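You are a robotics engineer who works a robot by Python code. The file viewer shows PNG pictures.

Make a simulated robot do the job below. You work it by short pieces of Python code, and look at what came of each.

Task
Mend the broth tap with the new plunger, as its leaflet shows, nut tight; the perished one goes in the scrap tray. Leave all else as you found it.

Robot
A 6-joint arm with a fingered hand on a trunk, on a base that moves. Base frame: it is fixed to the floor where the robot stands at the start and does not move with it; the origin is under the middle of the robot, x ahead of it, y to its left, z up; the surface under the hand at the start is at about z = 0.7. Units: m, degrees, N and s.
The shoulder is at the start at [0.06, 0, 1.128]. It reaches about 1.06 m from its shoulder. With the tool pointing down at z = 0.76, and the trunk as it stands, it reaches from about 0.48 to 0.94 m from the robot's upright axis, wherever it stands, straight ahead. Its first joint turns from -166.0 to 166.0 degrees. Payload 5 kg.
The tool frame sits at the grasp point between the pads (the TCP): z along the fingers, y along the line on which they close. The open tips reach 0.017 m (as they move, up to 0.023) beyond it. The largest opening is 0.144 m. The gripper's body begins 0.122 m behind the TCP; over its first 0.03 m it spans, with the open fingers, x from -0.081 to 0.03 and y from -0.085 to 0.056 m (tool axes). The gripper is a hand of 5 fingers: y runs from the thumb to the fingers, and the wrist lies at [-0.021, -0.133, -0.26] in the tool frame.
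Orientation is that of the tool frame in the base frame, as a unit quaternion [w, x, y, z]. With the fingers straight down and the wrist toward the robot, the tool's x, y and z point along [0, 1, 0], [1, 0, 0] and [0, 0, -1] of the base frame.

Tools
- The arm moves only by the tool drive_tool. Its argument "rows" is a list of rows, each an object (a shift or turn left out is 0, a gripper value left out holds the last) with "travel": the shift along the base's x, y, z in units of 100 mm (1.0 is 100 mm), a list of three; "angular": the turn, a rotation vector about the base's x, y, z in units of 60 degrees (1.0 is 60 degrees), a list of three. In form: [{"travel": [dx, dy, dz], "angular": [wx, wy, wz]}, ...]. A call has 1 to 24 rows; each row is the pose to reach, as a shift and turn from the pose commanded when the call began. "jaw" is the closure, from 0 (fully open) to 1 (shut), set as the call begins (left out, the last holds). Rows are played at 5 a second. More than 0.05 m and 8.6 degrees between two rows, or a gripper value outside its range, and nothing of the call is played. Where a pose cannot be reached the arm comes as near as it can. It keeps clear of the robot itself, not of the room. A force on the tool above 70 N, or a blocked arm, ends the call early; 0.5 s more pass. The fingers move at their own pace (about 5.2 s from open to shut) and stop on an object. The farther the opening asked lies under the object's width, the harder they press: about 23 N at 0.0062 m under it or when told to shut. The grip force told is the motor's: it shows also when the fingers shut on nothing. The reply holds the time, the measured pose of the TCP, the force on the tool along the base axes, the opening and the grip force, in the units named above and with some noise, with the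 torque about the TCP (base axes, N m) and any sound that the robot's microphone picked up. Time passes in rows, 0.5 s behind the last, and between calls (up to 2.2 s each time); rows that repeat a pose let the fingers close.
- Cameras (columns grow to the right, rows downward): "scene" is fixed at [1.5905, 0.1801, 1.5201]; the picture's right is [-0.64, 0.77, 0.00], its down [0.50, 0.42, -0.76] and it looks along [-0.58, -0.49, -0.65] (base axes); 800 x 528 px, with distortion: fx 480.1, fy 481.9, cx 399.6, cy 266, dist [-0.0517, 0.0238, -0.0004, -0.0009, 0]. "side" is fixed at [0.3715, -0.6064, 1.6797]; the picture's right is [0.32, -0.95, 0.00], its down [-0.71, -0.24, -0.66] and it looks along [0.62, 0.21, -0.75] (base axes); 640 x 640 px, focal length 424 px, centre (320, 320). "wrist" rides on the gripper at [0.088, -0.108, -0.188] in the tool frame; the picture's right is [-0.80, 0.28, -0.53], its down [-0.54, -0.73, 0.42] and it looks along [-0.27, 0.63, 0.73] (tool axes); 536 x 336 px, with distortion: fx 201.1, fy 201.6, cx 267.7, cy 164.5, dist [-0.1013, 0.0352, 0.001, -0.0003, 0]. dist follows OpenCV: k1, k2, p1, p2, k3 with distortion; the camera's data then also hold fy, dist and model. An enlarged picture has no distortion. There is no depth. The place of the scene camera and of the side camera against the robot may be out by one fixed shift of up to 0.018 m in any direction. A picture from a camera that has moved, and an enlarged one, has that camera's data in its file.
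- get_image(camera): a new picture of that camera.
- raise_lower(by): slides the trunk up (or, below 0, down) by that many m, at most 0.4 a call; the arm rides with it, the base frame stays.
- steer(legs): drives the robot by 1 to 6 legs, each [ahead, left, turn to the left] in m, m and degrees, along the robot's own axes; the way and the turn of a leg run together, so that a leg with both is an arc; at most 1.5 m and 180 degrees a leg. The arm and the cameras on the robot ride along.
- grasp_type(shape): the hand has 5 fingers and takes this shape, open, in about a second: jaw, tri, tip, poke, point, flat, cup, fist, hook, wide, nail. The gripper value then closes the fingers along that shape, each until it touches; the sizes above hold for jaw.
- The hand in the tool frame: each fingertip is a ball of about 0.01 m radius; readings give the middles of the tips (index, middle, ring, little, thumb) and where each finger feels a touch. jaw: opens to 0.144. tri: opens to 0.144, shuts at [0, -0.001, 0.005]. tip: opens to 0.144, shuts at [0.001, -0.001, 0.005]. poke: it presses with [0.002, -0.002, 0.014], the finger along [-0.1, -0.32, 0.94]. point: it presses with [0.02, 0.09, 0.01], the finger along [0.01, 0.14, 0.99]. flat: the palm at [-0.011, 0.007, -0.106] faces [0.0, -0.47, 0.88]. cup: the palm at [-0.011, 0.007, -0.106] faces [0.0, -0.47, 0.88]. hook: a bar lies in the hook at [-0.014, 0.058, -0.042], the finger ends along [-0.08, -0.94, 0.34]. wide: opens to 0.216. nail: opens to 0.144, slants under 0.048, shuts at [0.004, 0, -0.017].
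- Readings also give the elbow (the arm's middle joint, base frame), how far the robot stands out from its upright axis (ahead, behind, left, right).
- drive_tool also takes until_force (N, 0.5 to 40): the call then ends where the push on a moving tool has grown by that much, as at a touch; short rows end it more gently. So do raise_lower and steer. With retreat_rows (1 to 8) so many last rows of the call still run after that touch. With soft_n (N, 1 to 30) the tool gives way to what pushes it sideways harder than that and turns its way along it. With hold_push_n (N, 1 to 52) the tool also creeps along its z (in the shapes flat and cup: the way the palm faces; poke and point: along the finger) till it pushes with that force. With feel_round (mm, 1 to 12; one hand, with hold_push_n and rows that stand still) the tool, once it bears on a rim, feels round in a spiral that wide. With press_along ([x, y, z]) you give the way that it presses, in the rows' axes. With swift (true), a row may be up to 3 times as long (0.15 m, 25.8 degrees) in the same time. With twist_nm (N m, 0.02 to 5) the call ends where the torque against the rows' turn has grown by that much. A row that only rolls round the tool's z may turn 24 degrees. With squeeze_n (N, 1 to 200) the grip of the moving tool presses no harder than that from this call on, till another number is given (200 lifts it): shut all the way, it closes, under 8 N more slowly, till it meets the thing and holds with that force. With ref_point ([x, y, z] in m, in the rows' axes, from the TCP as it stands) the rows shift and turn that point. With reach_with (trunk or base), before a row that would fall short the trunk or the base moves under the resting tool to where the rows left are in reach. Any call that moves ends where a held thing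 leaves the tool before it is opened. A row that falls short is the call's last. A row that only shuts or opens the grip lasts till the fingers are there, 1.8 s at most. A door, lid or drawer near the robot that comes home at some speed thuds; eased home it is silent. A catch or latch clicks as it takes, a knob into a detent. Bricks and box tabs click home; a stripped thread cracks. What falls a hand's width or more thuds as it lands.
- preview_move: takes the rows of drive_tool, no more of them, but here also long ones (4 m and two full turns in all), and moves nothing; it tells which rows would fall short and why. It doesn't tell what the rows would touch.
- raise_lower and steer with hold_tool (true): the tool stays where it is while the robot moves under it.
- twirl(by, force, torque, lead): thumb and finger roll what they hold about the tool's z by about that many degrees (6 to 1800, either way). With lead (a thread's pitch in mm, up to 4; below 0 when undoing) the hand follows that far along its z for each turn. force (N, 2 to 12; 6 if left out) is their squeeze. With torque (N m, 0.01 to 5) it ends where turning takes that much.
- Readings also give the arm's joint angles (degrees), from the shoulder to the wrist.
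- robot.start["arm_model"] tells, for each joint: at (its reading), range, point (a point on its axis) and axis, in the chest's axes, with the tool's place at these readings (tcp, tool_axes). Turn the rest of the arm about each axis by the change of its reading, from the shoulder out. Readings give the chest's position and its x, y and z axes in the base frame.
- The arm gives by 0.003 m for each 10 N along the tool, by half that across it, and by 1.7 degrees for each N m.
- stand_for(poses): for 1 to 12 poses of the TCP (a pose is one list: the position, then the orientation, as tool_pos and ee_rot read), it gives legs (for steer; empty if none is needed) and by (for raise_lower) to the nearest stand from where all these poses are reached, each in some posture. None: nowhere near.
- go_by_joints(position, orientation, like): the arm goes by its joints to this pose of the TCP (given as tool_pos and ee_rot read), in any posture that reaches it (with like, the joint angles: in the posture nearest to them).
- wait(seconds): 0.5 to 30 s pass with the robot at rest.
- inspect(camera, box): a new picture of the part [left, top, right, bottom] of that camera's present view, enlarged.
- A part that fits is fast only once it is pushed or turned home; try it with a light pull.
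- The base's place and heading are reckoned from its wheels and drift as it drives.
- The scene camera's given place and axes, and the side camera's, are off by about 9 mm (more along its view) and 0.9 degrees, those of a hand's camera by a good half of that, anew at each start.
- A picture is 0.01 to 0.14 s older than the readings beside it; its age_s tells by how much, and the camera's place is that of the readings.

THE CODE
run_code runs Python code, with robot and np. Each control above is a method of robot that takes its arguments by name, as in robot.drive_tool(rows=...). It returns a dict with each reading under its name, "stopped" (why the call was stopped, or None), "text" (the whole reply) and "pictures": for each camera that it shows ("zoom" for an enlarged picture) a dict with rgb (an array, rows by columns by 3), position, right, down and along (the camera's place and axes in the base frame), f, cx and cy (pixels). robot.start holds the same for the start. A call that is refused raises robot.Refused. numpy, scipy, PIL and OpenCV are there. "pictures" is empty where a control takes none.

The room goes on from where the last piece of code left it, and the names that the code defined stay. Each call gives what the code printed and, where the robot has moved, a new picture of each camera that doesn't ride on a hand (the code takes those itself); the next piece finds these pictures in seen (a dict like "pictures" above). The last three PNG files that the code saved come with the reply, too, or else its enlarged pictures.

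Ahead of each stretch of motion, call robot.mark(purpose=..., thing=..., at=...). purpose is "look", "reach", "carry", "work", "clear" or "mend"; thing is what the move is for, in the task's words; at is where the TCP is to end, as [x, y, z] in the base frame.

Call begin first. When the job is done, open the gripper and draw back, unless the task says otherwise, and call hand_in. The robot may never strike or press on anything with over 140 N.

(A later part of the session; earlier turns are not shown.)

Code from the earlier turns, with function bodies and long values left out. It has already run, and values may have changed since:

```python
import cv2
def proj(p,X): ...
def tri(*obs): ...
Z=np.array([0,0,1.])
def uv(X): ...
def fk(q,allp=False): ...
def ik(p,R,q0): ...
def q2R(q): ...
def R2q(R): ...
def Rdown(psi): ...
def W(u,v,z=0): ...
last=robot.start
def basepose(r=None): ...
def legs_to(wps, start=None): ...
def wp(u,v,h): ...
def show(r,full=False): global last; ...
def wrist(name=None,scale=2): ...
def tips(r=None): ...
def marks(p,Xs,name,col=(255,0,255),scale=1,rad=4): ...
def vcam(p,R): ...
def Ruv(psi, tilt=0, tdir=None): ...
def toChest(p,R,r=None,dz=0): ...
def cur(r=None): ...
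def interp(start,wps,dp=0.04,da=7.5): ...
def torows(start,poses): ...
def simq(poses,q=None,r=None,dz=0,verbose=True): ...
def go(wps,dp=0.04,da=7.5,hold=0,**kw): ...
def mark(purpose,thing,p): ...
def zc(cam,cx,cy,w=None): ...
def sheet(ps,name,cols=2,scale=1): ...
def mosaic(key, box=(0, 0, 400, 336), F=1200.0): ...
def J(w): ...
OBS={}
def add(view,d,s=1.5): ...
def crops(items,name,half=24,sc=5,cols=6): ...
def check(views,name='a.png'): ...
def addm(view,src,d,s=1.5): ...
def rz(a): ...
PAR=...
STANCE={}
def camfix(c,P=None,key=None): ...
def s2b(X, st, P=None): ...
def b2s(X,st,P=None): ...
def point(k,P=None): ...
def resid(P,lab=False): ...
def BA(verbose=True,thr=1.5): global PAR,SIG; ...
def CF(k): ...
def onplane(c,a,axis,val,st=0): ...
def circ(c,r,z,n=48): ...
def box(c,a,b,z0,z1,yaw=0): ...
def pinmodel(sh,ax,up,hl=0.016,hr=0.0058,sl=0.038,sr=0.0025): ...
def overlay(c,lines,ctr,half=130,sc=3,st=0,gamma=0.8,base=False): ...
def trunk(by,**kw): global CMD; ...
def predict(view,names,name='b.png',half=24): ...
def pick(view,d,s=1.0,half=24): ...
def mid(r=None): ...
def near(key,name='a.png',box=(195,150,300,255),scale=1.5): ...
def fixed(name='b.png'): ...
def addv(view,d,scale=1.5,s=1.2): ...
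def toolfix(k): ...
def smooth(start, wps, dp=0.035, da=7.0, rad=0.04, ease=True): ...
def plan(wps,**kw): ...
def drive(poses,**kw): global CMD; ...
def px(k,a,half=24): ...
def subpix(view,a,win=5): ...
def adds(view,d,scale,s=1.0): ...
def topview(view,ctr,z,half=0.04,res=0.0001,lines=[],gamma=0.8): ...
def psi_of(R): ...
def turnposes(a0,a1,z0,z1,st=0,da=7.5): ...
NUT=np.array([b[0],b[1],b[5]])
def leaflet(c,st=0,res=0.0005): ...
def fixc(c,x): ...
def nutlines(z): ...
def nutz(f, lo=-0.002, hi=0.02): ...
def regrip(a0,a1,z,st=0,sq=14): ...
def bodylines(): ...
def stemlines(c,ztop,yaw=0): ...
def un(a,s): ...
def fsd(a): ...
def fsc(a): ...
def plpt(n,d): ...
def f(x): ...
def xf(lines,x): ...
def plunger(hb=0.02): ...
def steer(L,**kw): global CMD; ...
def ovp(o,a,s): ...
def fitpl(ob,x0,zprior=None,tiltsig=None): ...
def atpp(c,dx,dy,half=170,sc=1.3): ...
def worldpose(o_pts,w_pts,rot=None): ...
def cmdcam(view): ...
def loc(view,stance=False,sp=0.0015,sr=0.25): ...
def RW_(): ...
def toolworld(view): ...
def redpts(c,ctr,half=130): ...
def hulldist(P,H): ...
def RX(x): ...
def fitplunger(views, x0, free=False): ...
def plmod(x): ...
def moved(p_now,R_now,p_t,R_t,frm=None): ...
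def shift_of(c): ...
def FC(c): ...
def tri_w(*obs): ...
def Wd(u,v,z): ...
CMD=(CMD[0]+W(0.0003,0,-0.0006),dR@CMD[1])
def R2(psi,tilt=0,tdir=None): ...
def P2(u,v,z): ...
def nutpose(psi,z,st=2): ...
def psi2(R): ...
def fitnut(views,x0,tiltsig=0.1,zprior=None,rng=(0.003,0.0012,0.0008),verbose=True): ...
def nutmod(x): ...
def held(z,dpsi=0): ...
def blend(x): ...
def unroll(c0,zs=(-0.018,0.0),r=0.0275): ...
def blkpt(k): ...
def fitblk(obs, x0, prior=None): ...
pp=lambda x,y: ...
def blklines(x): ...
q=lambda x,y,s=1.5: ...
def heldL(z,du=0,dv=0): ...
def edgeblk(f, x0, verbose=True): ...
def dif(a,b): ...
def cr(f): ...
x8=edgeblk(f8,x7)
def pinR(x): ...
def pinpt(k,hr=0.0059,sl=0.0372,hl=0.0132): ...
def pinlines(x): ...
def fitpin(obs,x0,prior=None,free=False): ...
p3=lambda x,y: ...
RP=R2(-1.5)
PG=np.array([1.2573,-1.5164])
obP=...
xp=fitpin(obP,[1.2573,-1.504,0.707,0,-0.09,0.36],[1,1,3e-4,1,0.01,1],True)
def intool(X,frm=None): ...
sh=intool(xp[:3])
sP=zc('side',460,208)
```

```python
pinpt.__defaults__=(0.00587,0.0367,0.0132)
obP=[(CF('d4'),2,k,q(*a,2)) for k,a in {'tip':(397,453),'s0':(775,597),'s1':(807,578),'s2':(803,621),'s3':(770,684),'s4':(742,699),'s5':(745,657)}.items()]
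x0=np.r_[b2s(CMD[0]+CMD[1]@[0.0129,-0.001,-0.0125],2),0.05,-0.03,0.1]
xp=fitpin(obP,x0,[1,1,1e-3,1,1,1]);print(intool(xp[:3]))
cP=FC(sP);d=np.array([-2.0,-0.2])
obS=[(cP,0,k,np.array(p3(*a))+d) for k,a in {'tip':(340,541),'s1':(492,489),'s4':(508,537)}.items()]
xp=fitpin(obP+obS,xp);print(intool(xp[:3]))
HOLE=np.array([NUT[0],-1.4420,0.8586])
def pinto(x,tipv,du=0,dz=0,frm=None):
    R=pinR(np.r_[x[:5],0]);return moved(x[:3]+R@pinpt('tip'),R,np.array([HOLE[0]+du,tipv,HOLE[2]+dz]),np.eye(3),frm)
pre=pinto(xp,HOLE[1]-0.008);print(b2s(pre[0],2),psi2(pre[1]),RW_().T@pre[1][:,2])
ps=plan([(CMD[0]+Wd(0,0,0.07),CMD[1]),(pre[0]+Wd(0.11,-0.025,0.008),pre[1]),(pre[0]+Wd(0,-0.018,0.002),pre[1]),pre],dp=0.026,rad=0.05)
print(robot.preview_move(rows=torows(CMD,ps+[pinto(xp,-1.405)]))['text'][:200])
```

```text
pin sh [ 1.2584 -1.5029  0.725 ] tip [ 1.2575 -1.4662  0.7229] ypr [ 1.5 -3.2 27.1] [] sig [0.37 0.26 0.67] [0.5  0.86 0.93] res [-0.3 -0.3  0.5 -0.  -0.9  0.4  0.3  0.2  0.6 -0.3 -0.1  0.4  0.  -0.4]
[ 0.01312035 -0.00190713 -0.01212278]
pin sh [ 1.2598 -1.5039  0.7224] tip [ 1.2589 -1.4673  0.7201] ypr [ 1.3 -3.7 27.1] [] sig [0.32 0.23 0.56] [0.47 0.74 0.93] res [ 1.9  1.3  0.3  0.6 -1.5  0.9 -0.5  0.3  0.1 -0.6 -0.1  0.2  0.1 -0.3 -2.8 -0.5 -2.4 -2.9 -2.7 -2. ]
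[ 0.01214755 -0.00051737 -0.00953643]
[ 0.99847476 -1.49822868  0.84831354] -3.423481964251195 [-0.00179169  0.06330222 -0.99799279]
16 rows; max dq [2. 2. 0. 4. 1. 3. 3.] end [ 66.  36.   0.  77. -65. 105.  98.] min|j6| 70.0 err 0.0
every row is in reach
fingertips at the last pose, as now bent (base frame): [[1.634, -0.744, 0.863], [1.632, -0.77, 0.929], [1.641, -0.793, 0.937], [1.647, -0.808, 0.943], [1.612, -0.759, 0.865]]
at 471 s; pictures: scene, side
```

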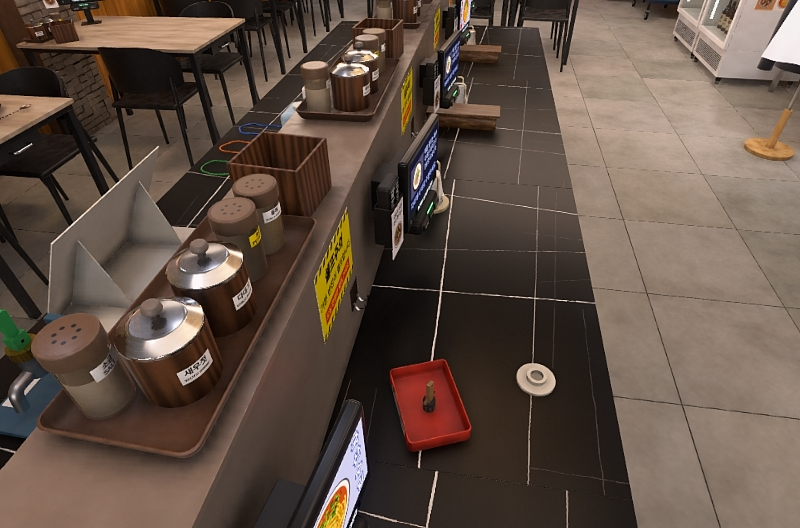

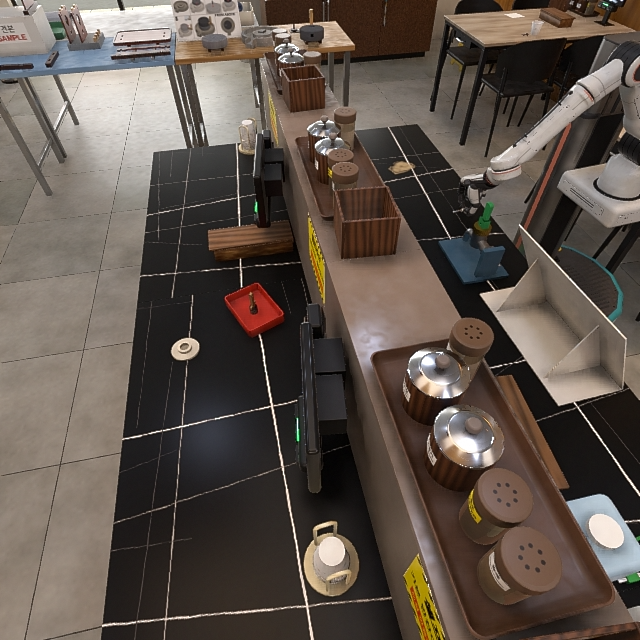

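```python
xp=np.r_[b2s(CMD[0]+CMD[1]@[0.013,-0.0016,-0.0118],2),np.radians([1.4,-3.4,27])]
pre=pinto(xp,HOLE[1]-0.007);print(b2s(pre[0],2))
ps=plan([(CMD[0]+Wd(0,0,0.07),CMD[1]),(pre[0]+Wd(0.11,-0.025,0.008),pre[1]),(pre[0]+Wd(0,-0.018,0.002),pre[1]),pre],dp=0.026,rad=0.05)
mark('carry','pin',pinto(xp,HOLE[1]+0.0367)[0])
drive(ps)
f9=fixed('b.png');near('e1','a.png',box=(170,130,300,260),scale=1.5);STANCE['e1']=2;cmdcam('e1');print(last['fingertips'])
```

```text
[ 0.99948415 -1.49806174  0.84605495]
16 rows; max dq [2. 2. 0. 4. 1. 3. 3.] end [ 66.  36.   0.  77. -65. 105.  98.] min|j6| 70.0 err 0.0
t: 474.7 | tool_pos: [1.6508, -0.79, 0.8439] | contact_force: [0.6, 0.5, -0.8] | torque: [0.0, 0.0, 0.04] | width: 0.0051 | grip_force: 8.9 | touch: [[0.0038, 0.0039, -0.0136], -, -, -, [0.0035, -0.0065, -0.015]] | joint angles: [66.0, 36.4, 0.0, 76.7, -65.4, 105.6, 98.1] | joints allow a turn about the tool's z of: [110.0, -100.0]
  err uv [-1.   0.  -2.2] 0.38 uv [ 1.0241 -1.5167  0.8439]
[[0.0048, 0.0114, -0.016], [-0.0121, -0.003, -0.0829], [-0.0362, -0.006, -0.0929], [-0.0515, -0.008, -0.1001], [0.0027, -0.0155, -0.0179]]
at 475 s; pictures: scene, side, b.png, a.png
```

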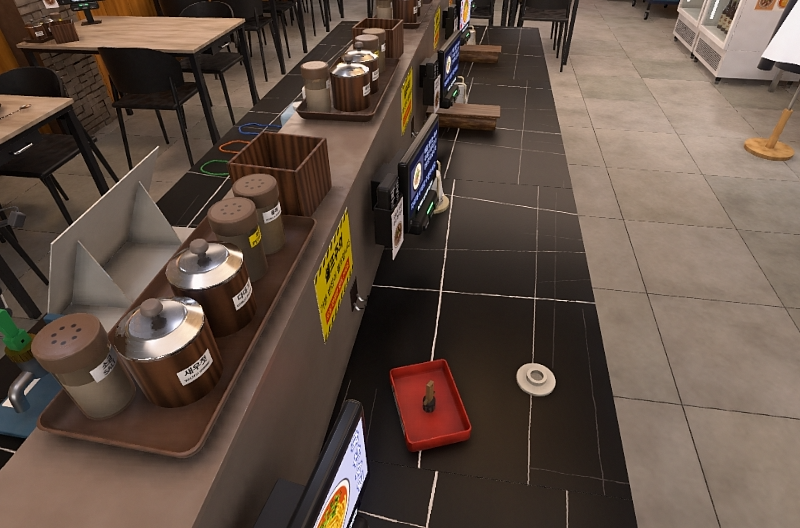

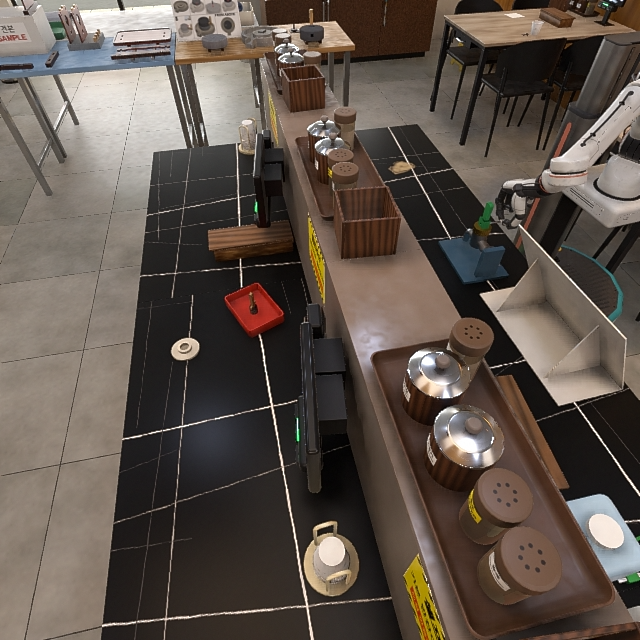

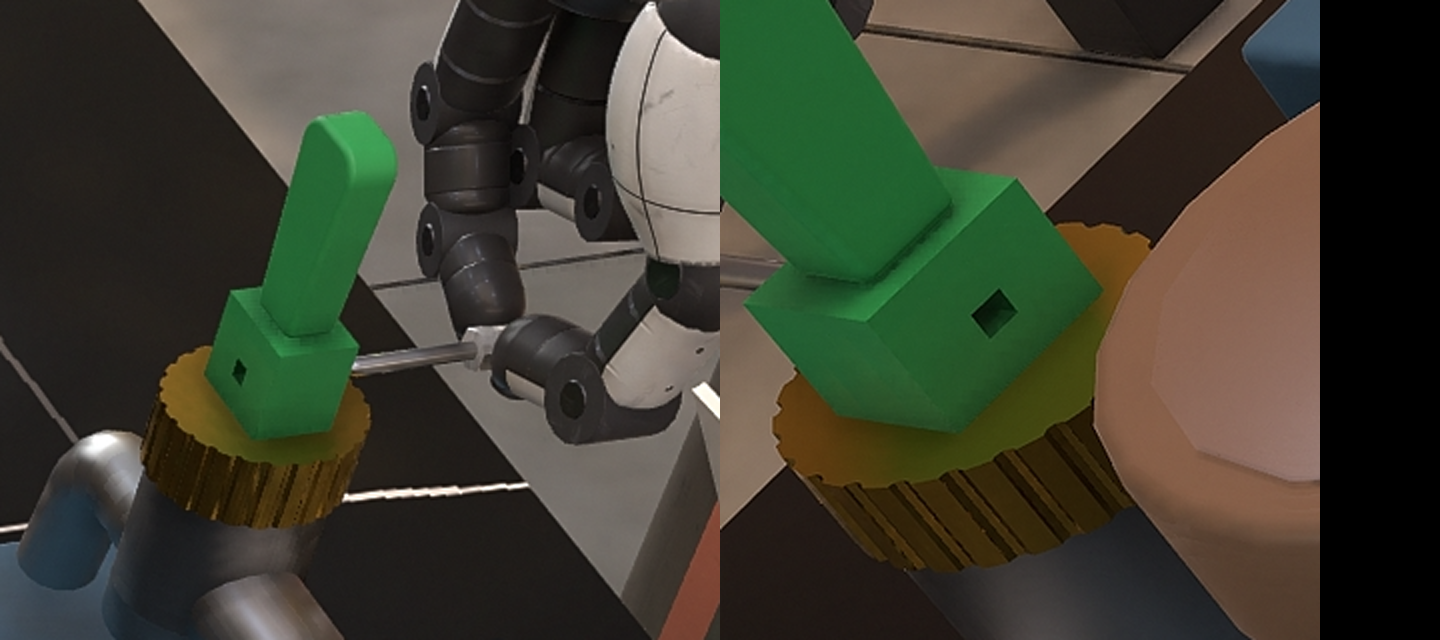

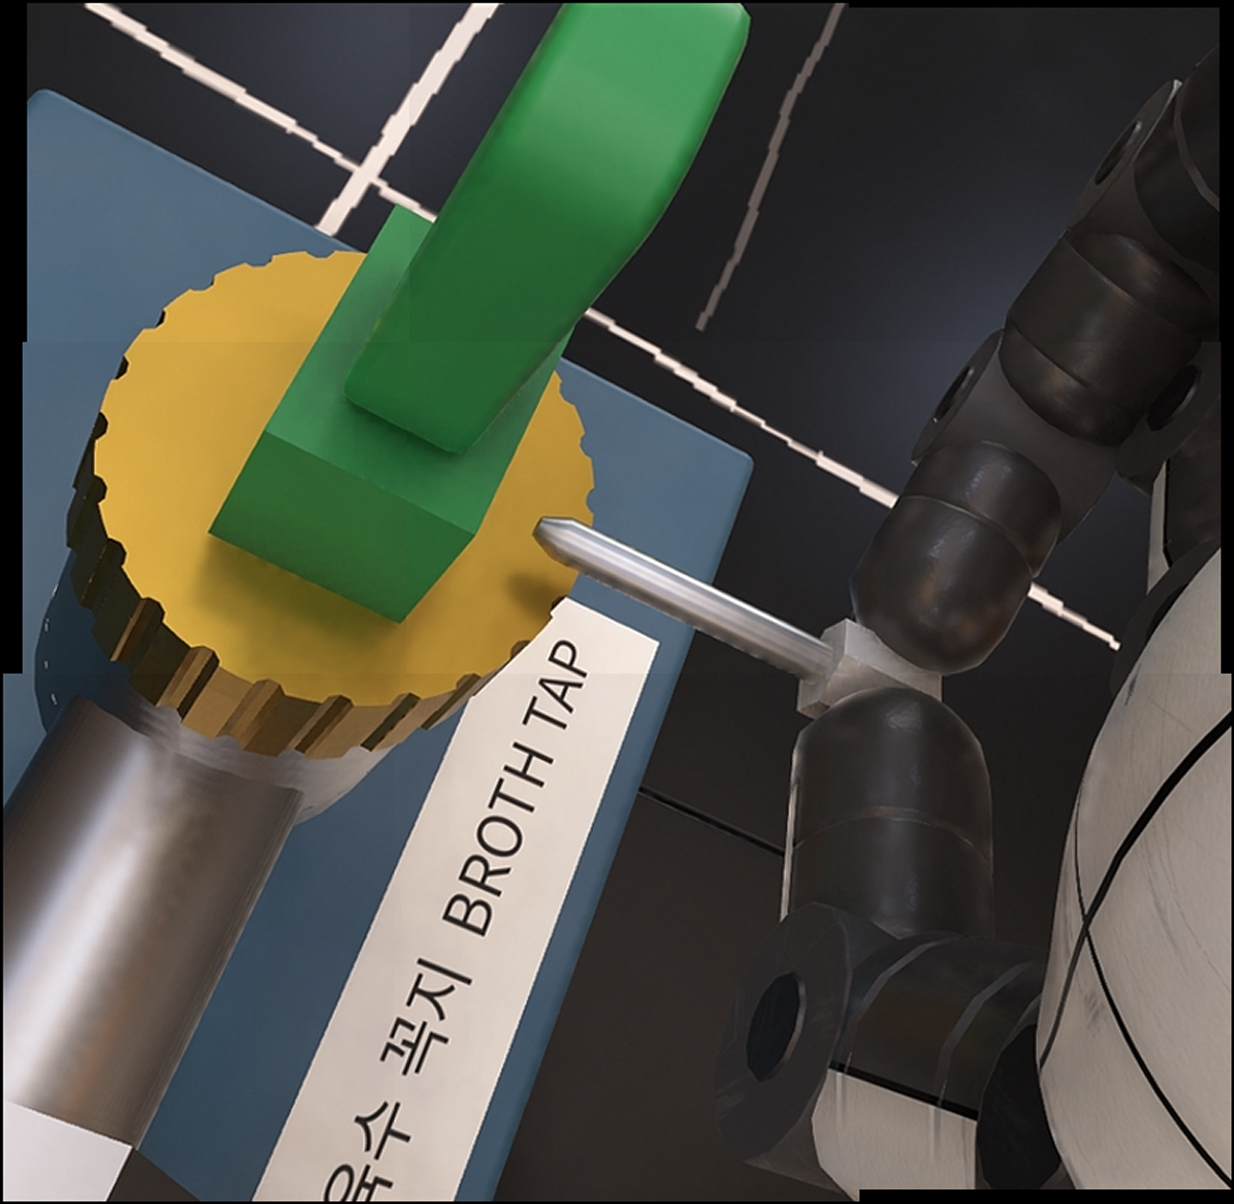

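```python
x9=edgeblk(f9,x8);BL=np.r_[x9[:3],0,0,0];BL[1]-=0.00005
PAR['blk0']=PAR['blk'].copy();PAR['blk']=np.array([BL[0],BL[1],0,0.015,0.011,BL[2],BL[2]+0.0267])
adds('e1',{'L2':(566,598),'L3':(659,642),'Cx':(368,174)},1.5,2.0)
add('e1',{k:q(*a) for k,a in {'kb_mp':(208,531),'kb_mm':(401,624),'kt_mm':(476,534),'kt_mp':(265,431),'kt_pp':(397,205)}.items()},0.5)
loc('e1');cw=CF('e1');cs,cc=FC(f9[0]),FC(f9[1])
HA=np.array([BL[0]-0.0001,BL[1]-0.011,BL[2]+0.0111])
axis=[np.array([HA+[0,0.025,0],HA+[0,-0.06,0]])]
sheet([overlay(cw,axis+blklines(BL),HA+[0,-0.012,0],260,1.35,2),overlay(cs,axis+blklines(BL),HA+[0,-0.012,0],87.5,4,0),overlay(cc,axis+blklines(BL),HA+[0,0.005,0],87.5,4,0),overlay(cc,[],HA+[0,-0.012,0],29,12,0)],'a.png')
```

```text
block rel stem mm [ 0.17 -0.28 -0.02] deg [ 0.19 -0.18 -0.2 ] 180 rms 0.23
e1 true-cmd uv mm [-1.4  -1.29 -2.16] +- [0.21 0.13 0.44] deg [-0.16 -0.34  0.12] res [-13.1  -6.3   1.1   0.7   1.1   0.9   1.9   2.8  -1.2  -1.1  -0.6   0.7   0.3  -0.1  -0.1  -1.4]
at 475 s; pictures: a.png
```

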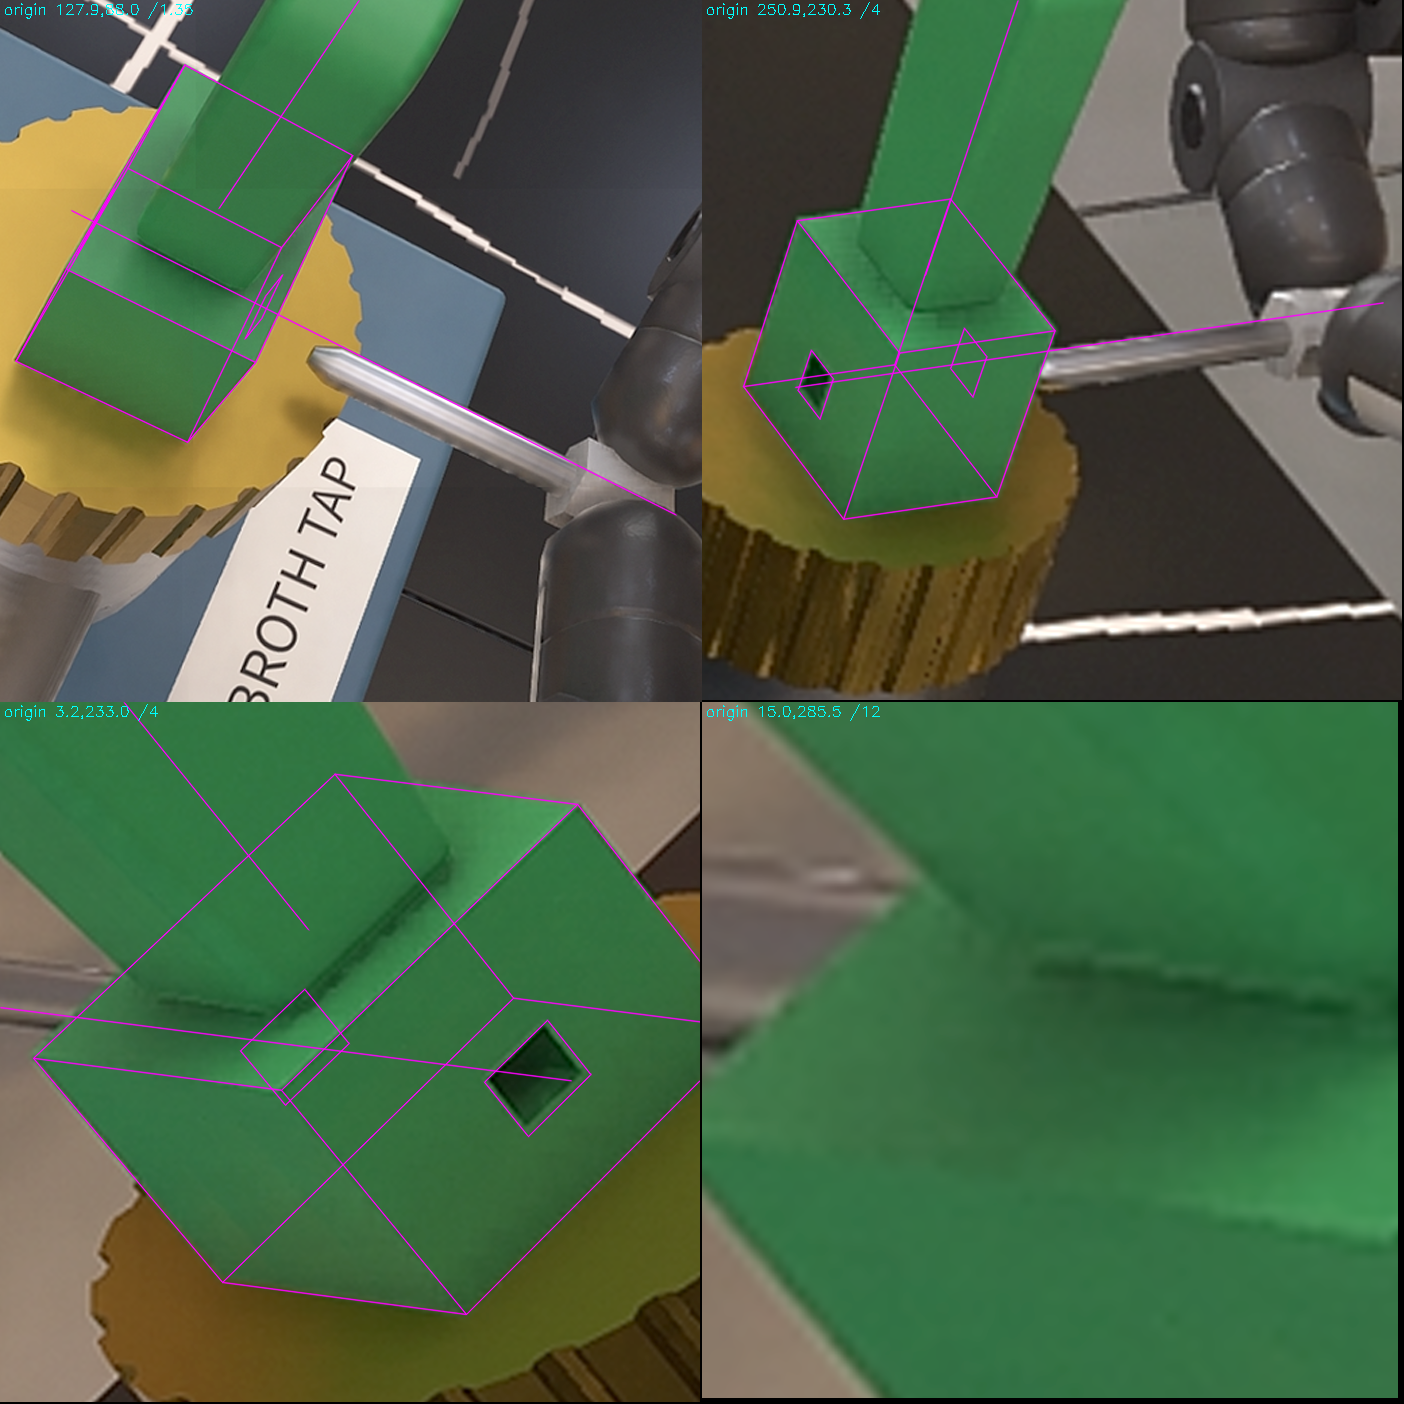

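```python
OBS.pop(('e1','L2'),None);loc('e1');cw=CF('e1')
def strip(c,st,v0=-0.05,v1=0.04,hw=0.008,res=0.00006):
    o=b2s(c['position'],st);d=HA-o;n=np.cross([0,1,0],d);n/=np.linalg.norm(n);n*=np.sign(n[2])
    vs=np.arange(v0,v1,res);ts=np.arange(hw,-hw,-res)
    X=HA+vs[None,:,None]*np.array([0,1,0])+ts[:,None,None]*n
    m=proj(c,s2b(X.reshape(-1,3),st)).reshape(len(ts),len(vs),2).astype(np.float32)
    im=cv2.remap(c['rgb'],m[...,0],m[...,1],cv2.INTER_CUBIC);im=np.ascontiguousarray((255*(im/255.)**0.8).astype(np.uint8))
    for v in np.arange(v0,v1,0.01):
        x=int(round((v-v0)/res));cv2.putText(im,'%d'%round(v*1000),(x+2,12),0,0.4,(0,255,255),1)
        for t in range(-7,8): y=int(round((hw-t/1000)/res));cv2.line(im,(x-(9 if t==0 else 3),y),(x+(9 if t==0 else 3),y),(255,0,255) if t%5 else (255,0,0),1)
    print('normal',np.round(n,3));return im,n
S_=[strip(cw,2),strip(cs,0),strip(cc,0)]
sheet([s[0] for s in S_],'a.png',1)
obP=[(cw,2,k,q(*a)) for k,a in {'tip':(537,527),'s0':(823,632),'s1':(847,619),'s2':(845,652),'s3':(819,699),'s4':(797,710),'s5':(800,677)}.items()]
xq=fitpin(obP,np.r_[HA+[0,-0.044,0],0,0,0.45],[1,1,3e-3,1,1,1]);print((xq[:3]-HA)*1000,(xq[:3]+pinR(xq)@pinpt('tip')-HA)*1000)
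```

```text
e1 true-cmd uv mm [-1.53 -1.36 -1.92] +- [0.22 0.13 0.44] deg [-0.3  -0.3   0.06] res [ 0.5  0.2  0.4  0.2  1.5  2.4 -1.7 -1.6 -0.5  0.8  0.6  0.1 -0.1 -1.5]
normal [ 0.879 -0.     0.476]
normal [ 0.638 -0.     0.77 ]
normal [-0.82   0.     0.572]
pin sh [ 0.9962 -1.4866  0.8578] tip [ 0.9956 -1.4499  0.858 ] ypr [ 0.9  0.4 25.8] [] sig [0.46 0.3  0.87] [0.51 0.87 0.92] res [-0.1 -0.3  0.2 -0.  -1.   0.2 -0.4  0.3  0.7  0.   0.6  0.2 -0.  -0.4]
[ -2.02801667 -44.43749033  -0.88741149] [-2.62350193 -7.74322724 -0.62962618]
at 475 s; pictures: a.png
```

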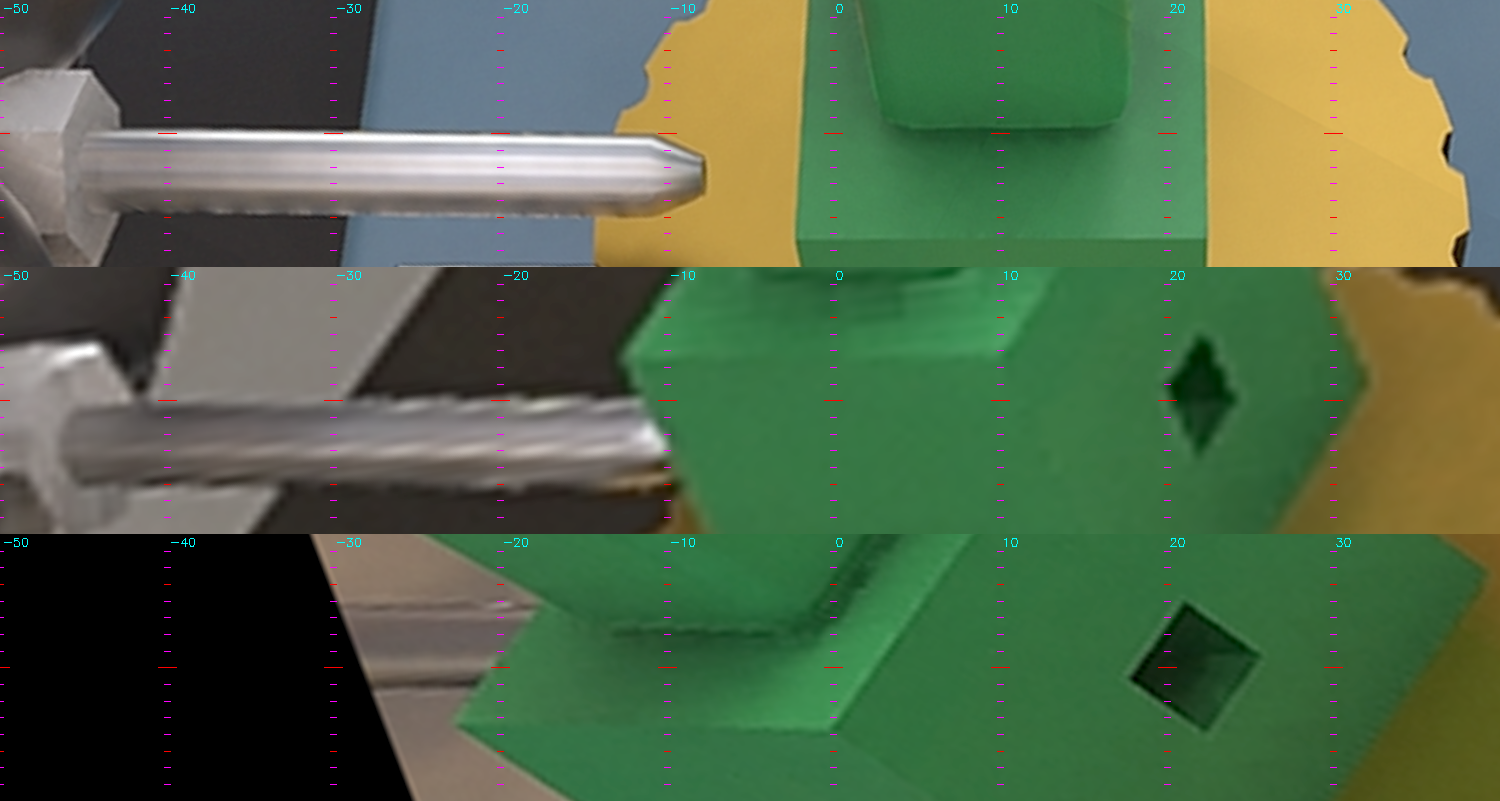

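```python
xq=np.r_[HA+[-0.0022,-0.0444,-0.0013],np.radians([0.6,0.4,26])];C2=CMD
def heldP(tv,du=0,dz=0):
    R=pinR(np.r_[xq[:5],0]);return moved(xq[:3]+R@pinpt('tip'),R,HA+[du,tv,dz],np.eye(3),C2)
drive(interp(CMD,[heldP(-0.002)],dp=0.0025))
def look(key):
    global cw,cs,cc,f9
    f9=fixed('b.png');near(key,None,box=(170,130,300,260));STANCE[key]=2;cmdcam(key);PAR['v_'+key]=PAR['v_e1'].copy();cw=CF(key)
    edgeblk(f9,x9);cs,cc=FC(f9[0]),FC(f9[1])
    sheet([strip(cw,2)[0],strip(cs,0)[0],strip(cc,0)[0]],'a.png',1)
look('e2')
```

```text
t: 475.6 | tool_pos: [1.6504, -0.7836, 0.8443] | contact_force: [0.0, 0.1, -1.2] | torque: [-0.02, 0.04, 0.03] | width: 0.0051 | grip_force: 8.6 | touch: [[0.0043, 0.0038, -0.0141], -, -, -, [0.0035, -0.0071, -0.0149]] | joint angles: [66.6, 37.1, 0.0, 75.4, -65.7, 106.4, 97.4] | joints allow a turn about the tool's z of: [110.0, -100.0]
  err uv [-0.   0.1 -3.1] 0.29 uv [ 1.027  -1.511   0.8443]
block rel stem mm [ 0.18 -0.28 -0.03] deg [ 0.28 -0.25 -0.12] 178 rms 0.23
normal [ 0.886 -0.     0.464]
normal [ 0.638 -0.     0.77 ]
normal [-0.82   0.     0.572]
at 476 s; pictures: scene, side, b.png, a.png
```

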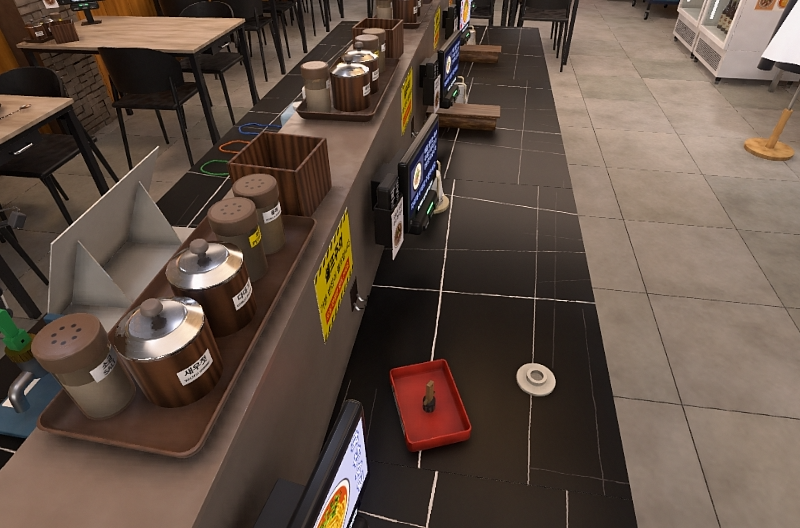

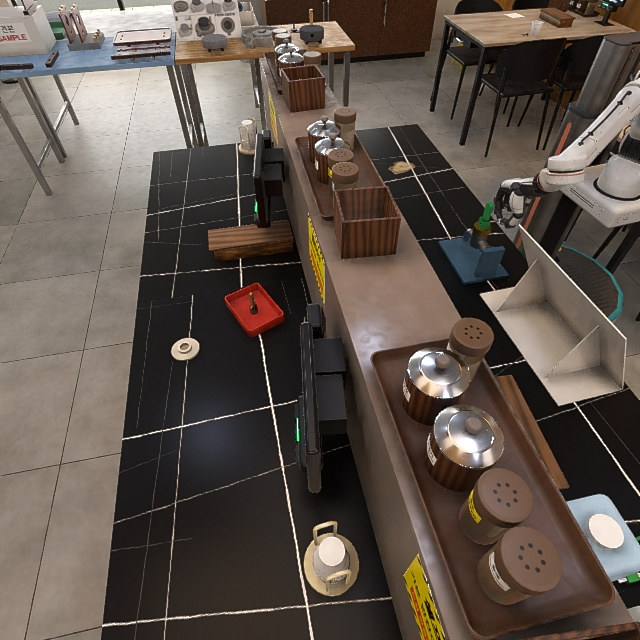

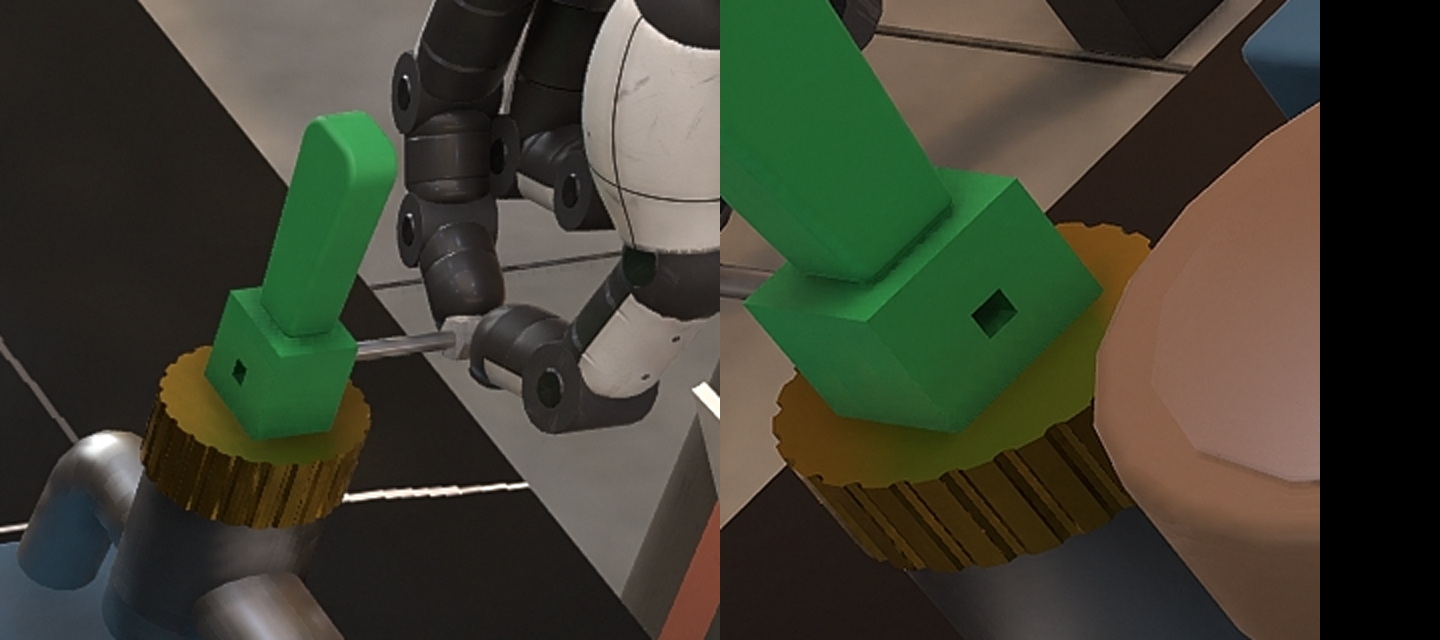

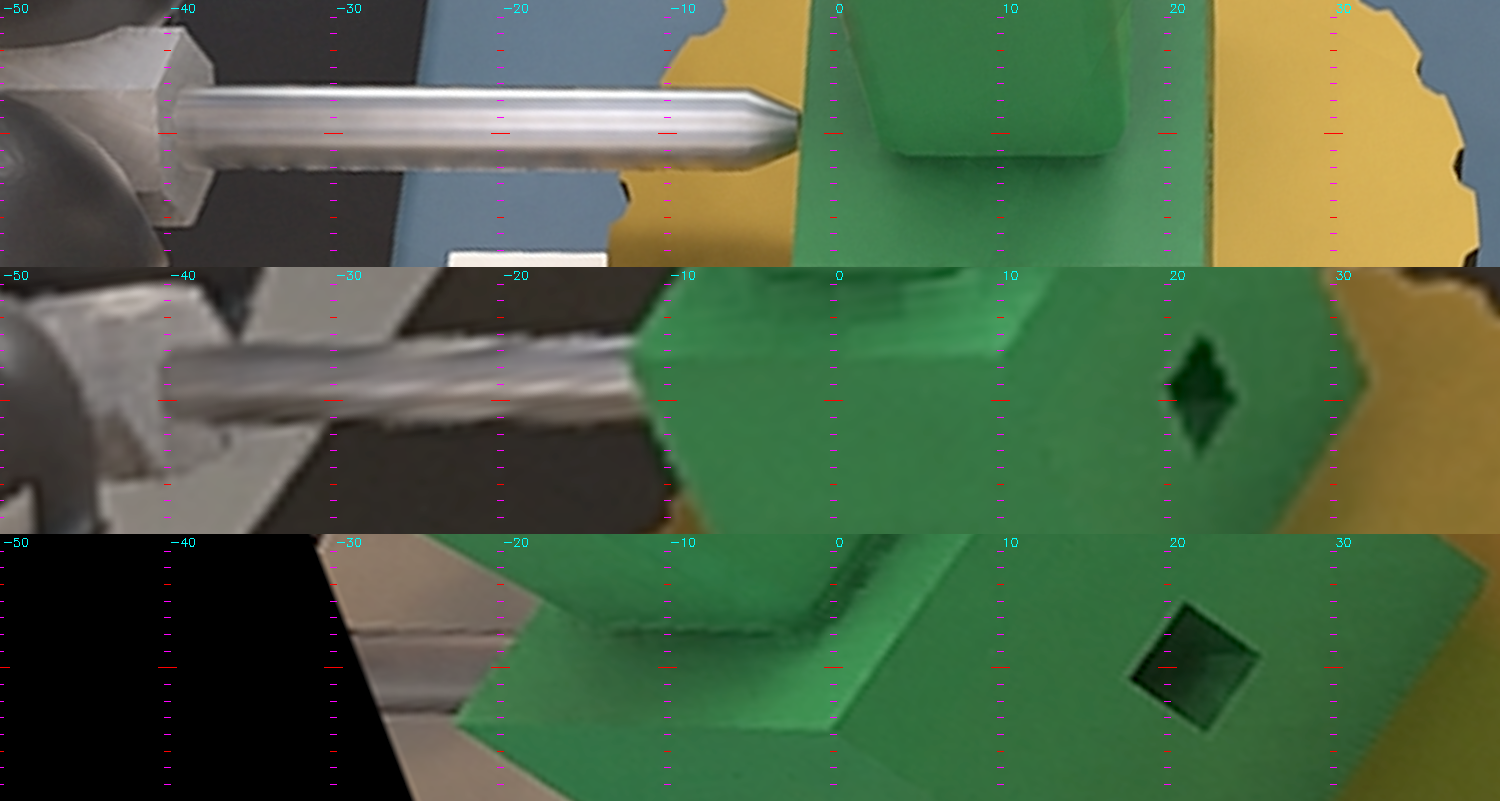

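```python
du,dz=-0.0008,-0.0006
mark('work','pin',heldP(0.0367,du,dz)[0])
r=drive([heldP(-0.0008,du*0.6,dz*0.6)]+[heldP(v,du,dz) for v in(0.0005,0.002,0.0035,0.005)],until_force=2.5)
look('e3')
```

```text
t: 476.9 | tool_pos: [1.6466, -0.7805, 0.8458] | contact_force: [-0.3, 0.3, 0.6] | torque: [-0.01, -0.01, -0.02] | width: 0.0051 | grip_force: 8.7 | touch: [[0.0036, 0.0044, -0.0136], -, -, -, [0.0038, -0.0056, -0.0151]] | joint angles: [66.7, 38.0, 0.0, 73.8, -66.0, 107.0, 96.7] | joints allow a turn about the tool's z of: [110.0, -100.0]
  err uv [-0.7 -2.3 -1. ] 0.29 uv [ 1.0253 -1.5064  0.8458]
block rel stem mm [ 0.17 -0.28 -0.02] deg [ 0.25 -0.21 -0.18] 180 rms 0.23
normal [ 0.884 -0.     0.468]
normal [ 0.638 -0.     0.77 ]
normal [-0.82   0.     0.572]
at 477 s; pictures: scene, side, b.png, a.png
```

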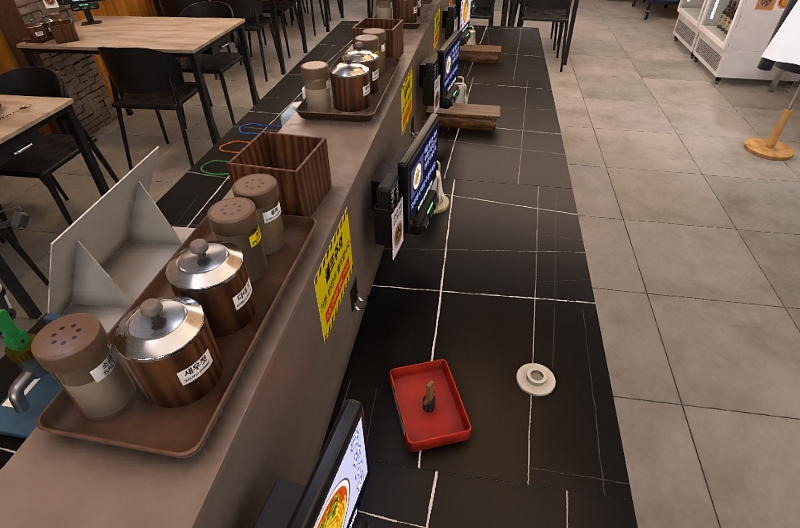

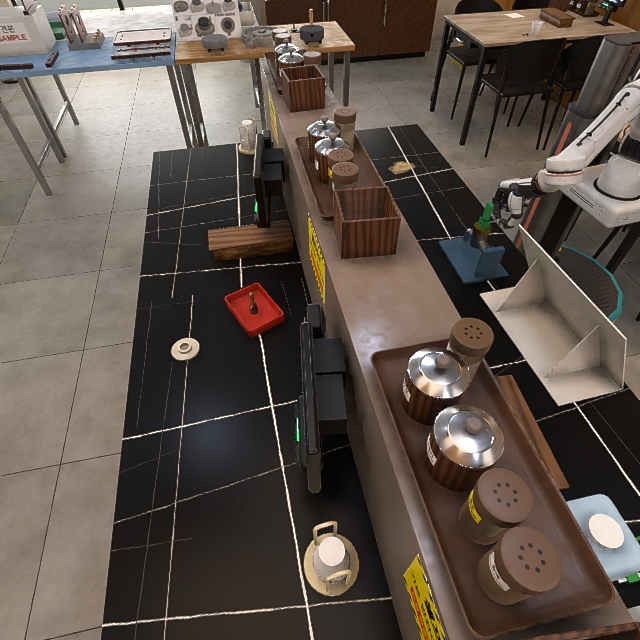

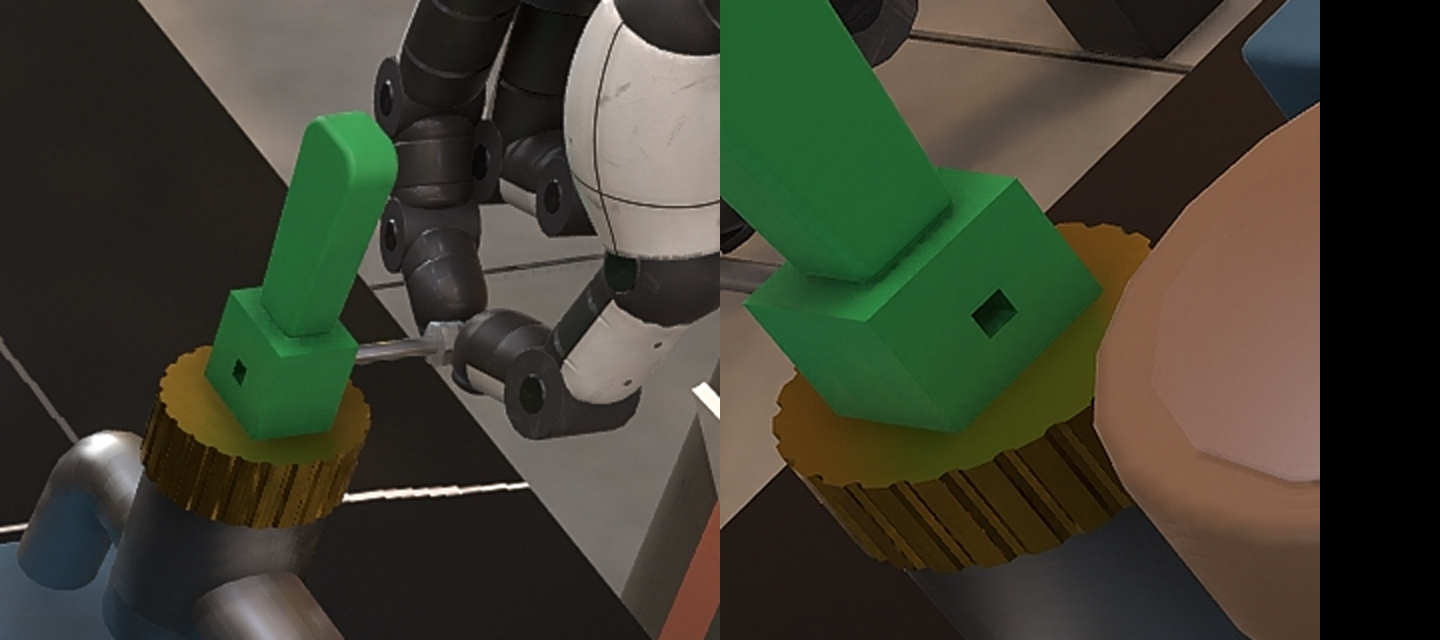

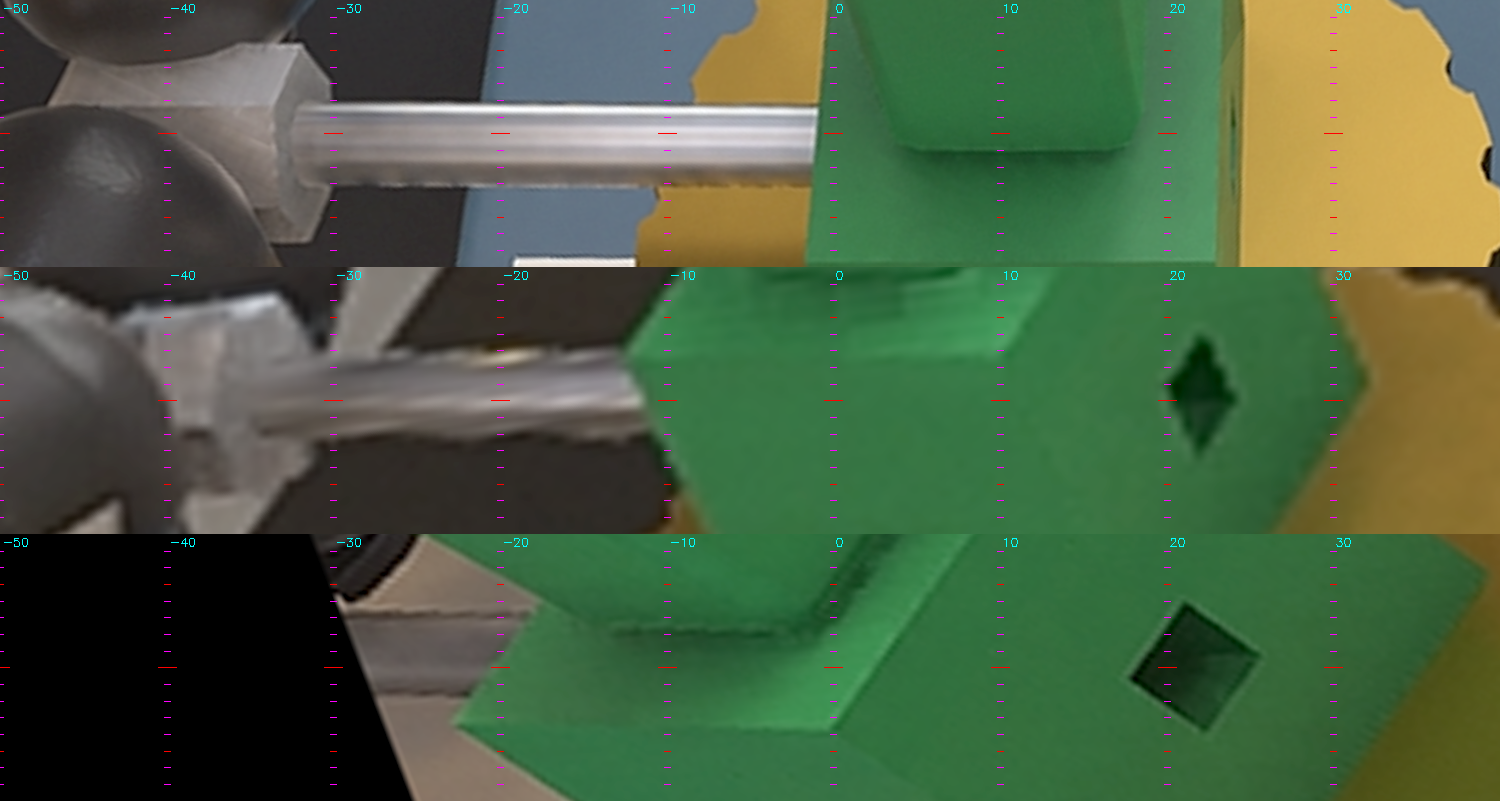

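```python
du,dz=-0.0005,-0.0012
r=drive([heldP(v,du,dz) for v in(0.0063,0.008,0.010,0.012,0.014,0.016,0.018,0.020,0.022)],until_force=3)
look('e4');print(last['fingertips'])
```

```text
t: 479.2 | tool_pos: [1.6366, -0.7647, 0.844] | contact_force: [0.0, 0.6, -0.3] | torque: [-0.01, -0.01, 0.02] | width: 0.0051 | grip_force: 9.4 | touch: [[0.0041, 0.0036, -0.0137], -, -, -, [0.003, -0.0065, -0.0151]] | joint angles: [67.4, 40.9, 0.0, 69.2, -67.0, 108.5, 94.5] | joints allow a turn about the tool's z of: [50.0, -90.0]
  err uv [-1.  -0.6 -2.2] 0.29 uv [ 1.0246 -1.4877  0.844 ]
block rel stem mm [ 0.29 -0.14 -0.02] deg [ 0.35 -0.23  0.27] 174 rms 0.22
normal [ 0.884 -0.     0.468]
normal [ 0.638 -0.     0.77 ]
normal [-0.82   0.     0.572]
[[0.0048, 0.0114, -0.016], [-0.0121, -0.003, -0.0829], [-0.0362, -0.006, -0.0929], [-0.0515, -0.008, -0.1001], [0.0027, -0.0155, -0.0179]]
at 479 s; pictures: scene, side, b.png, a.png
```

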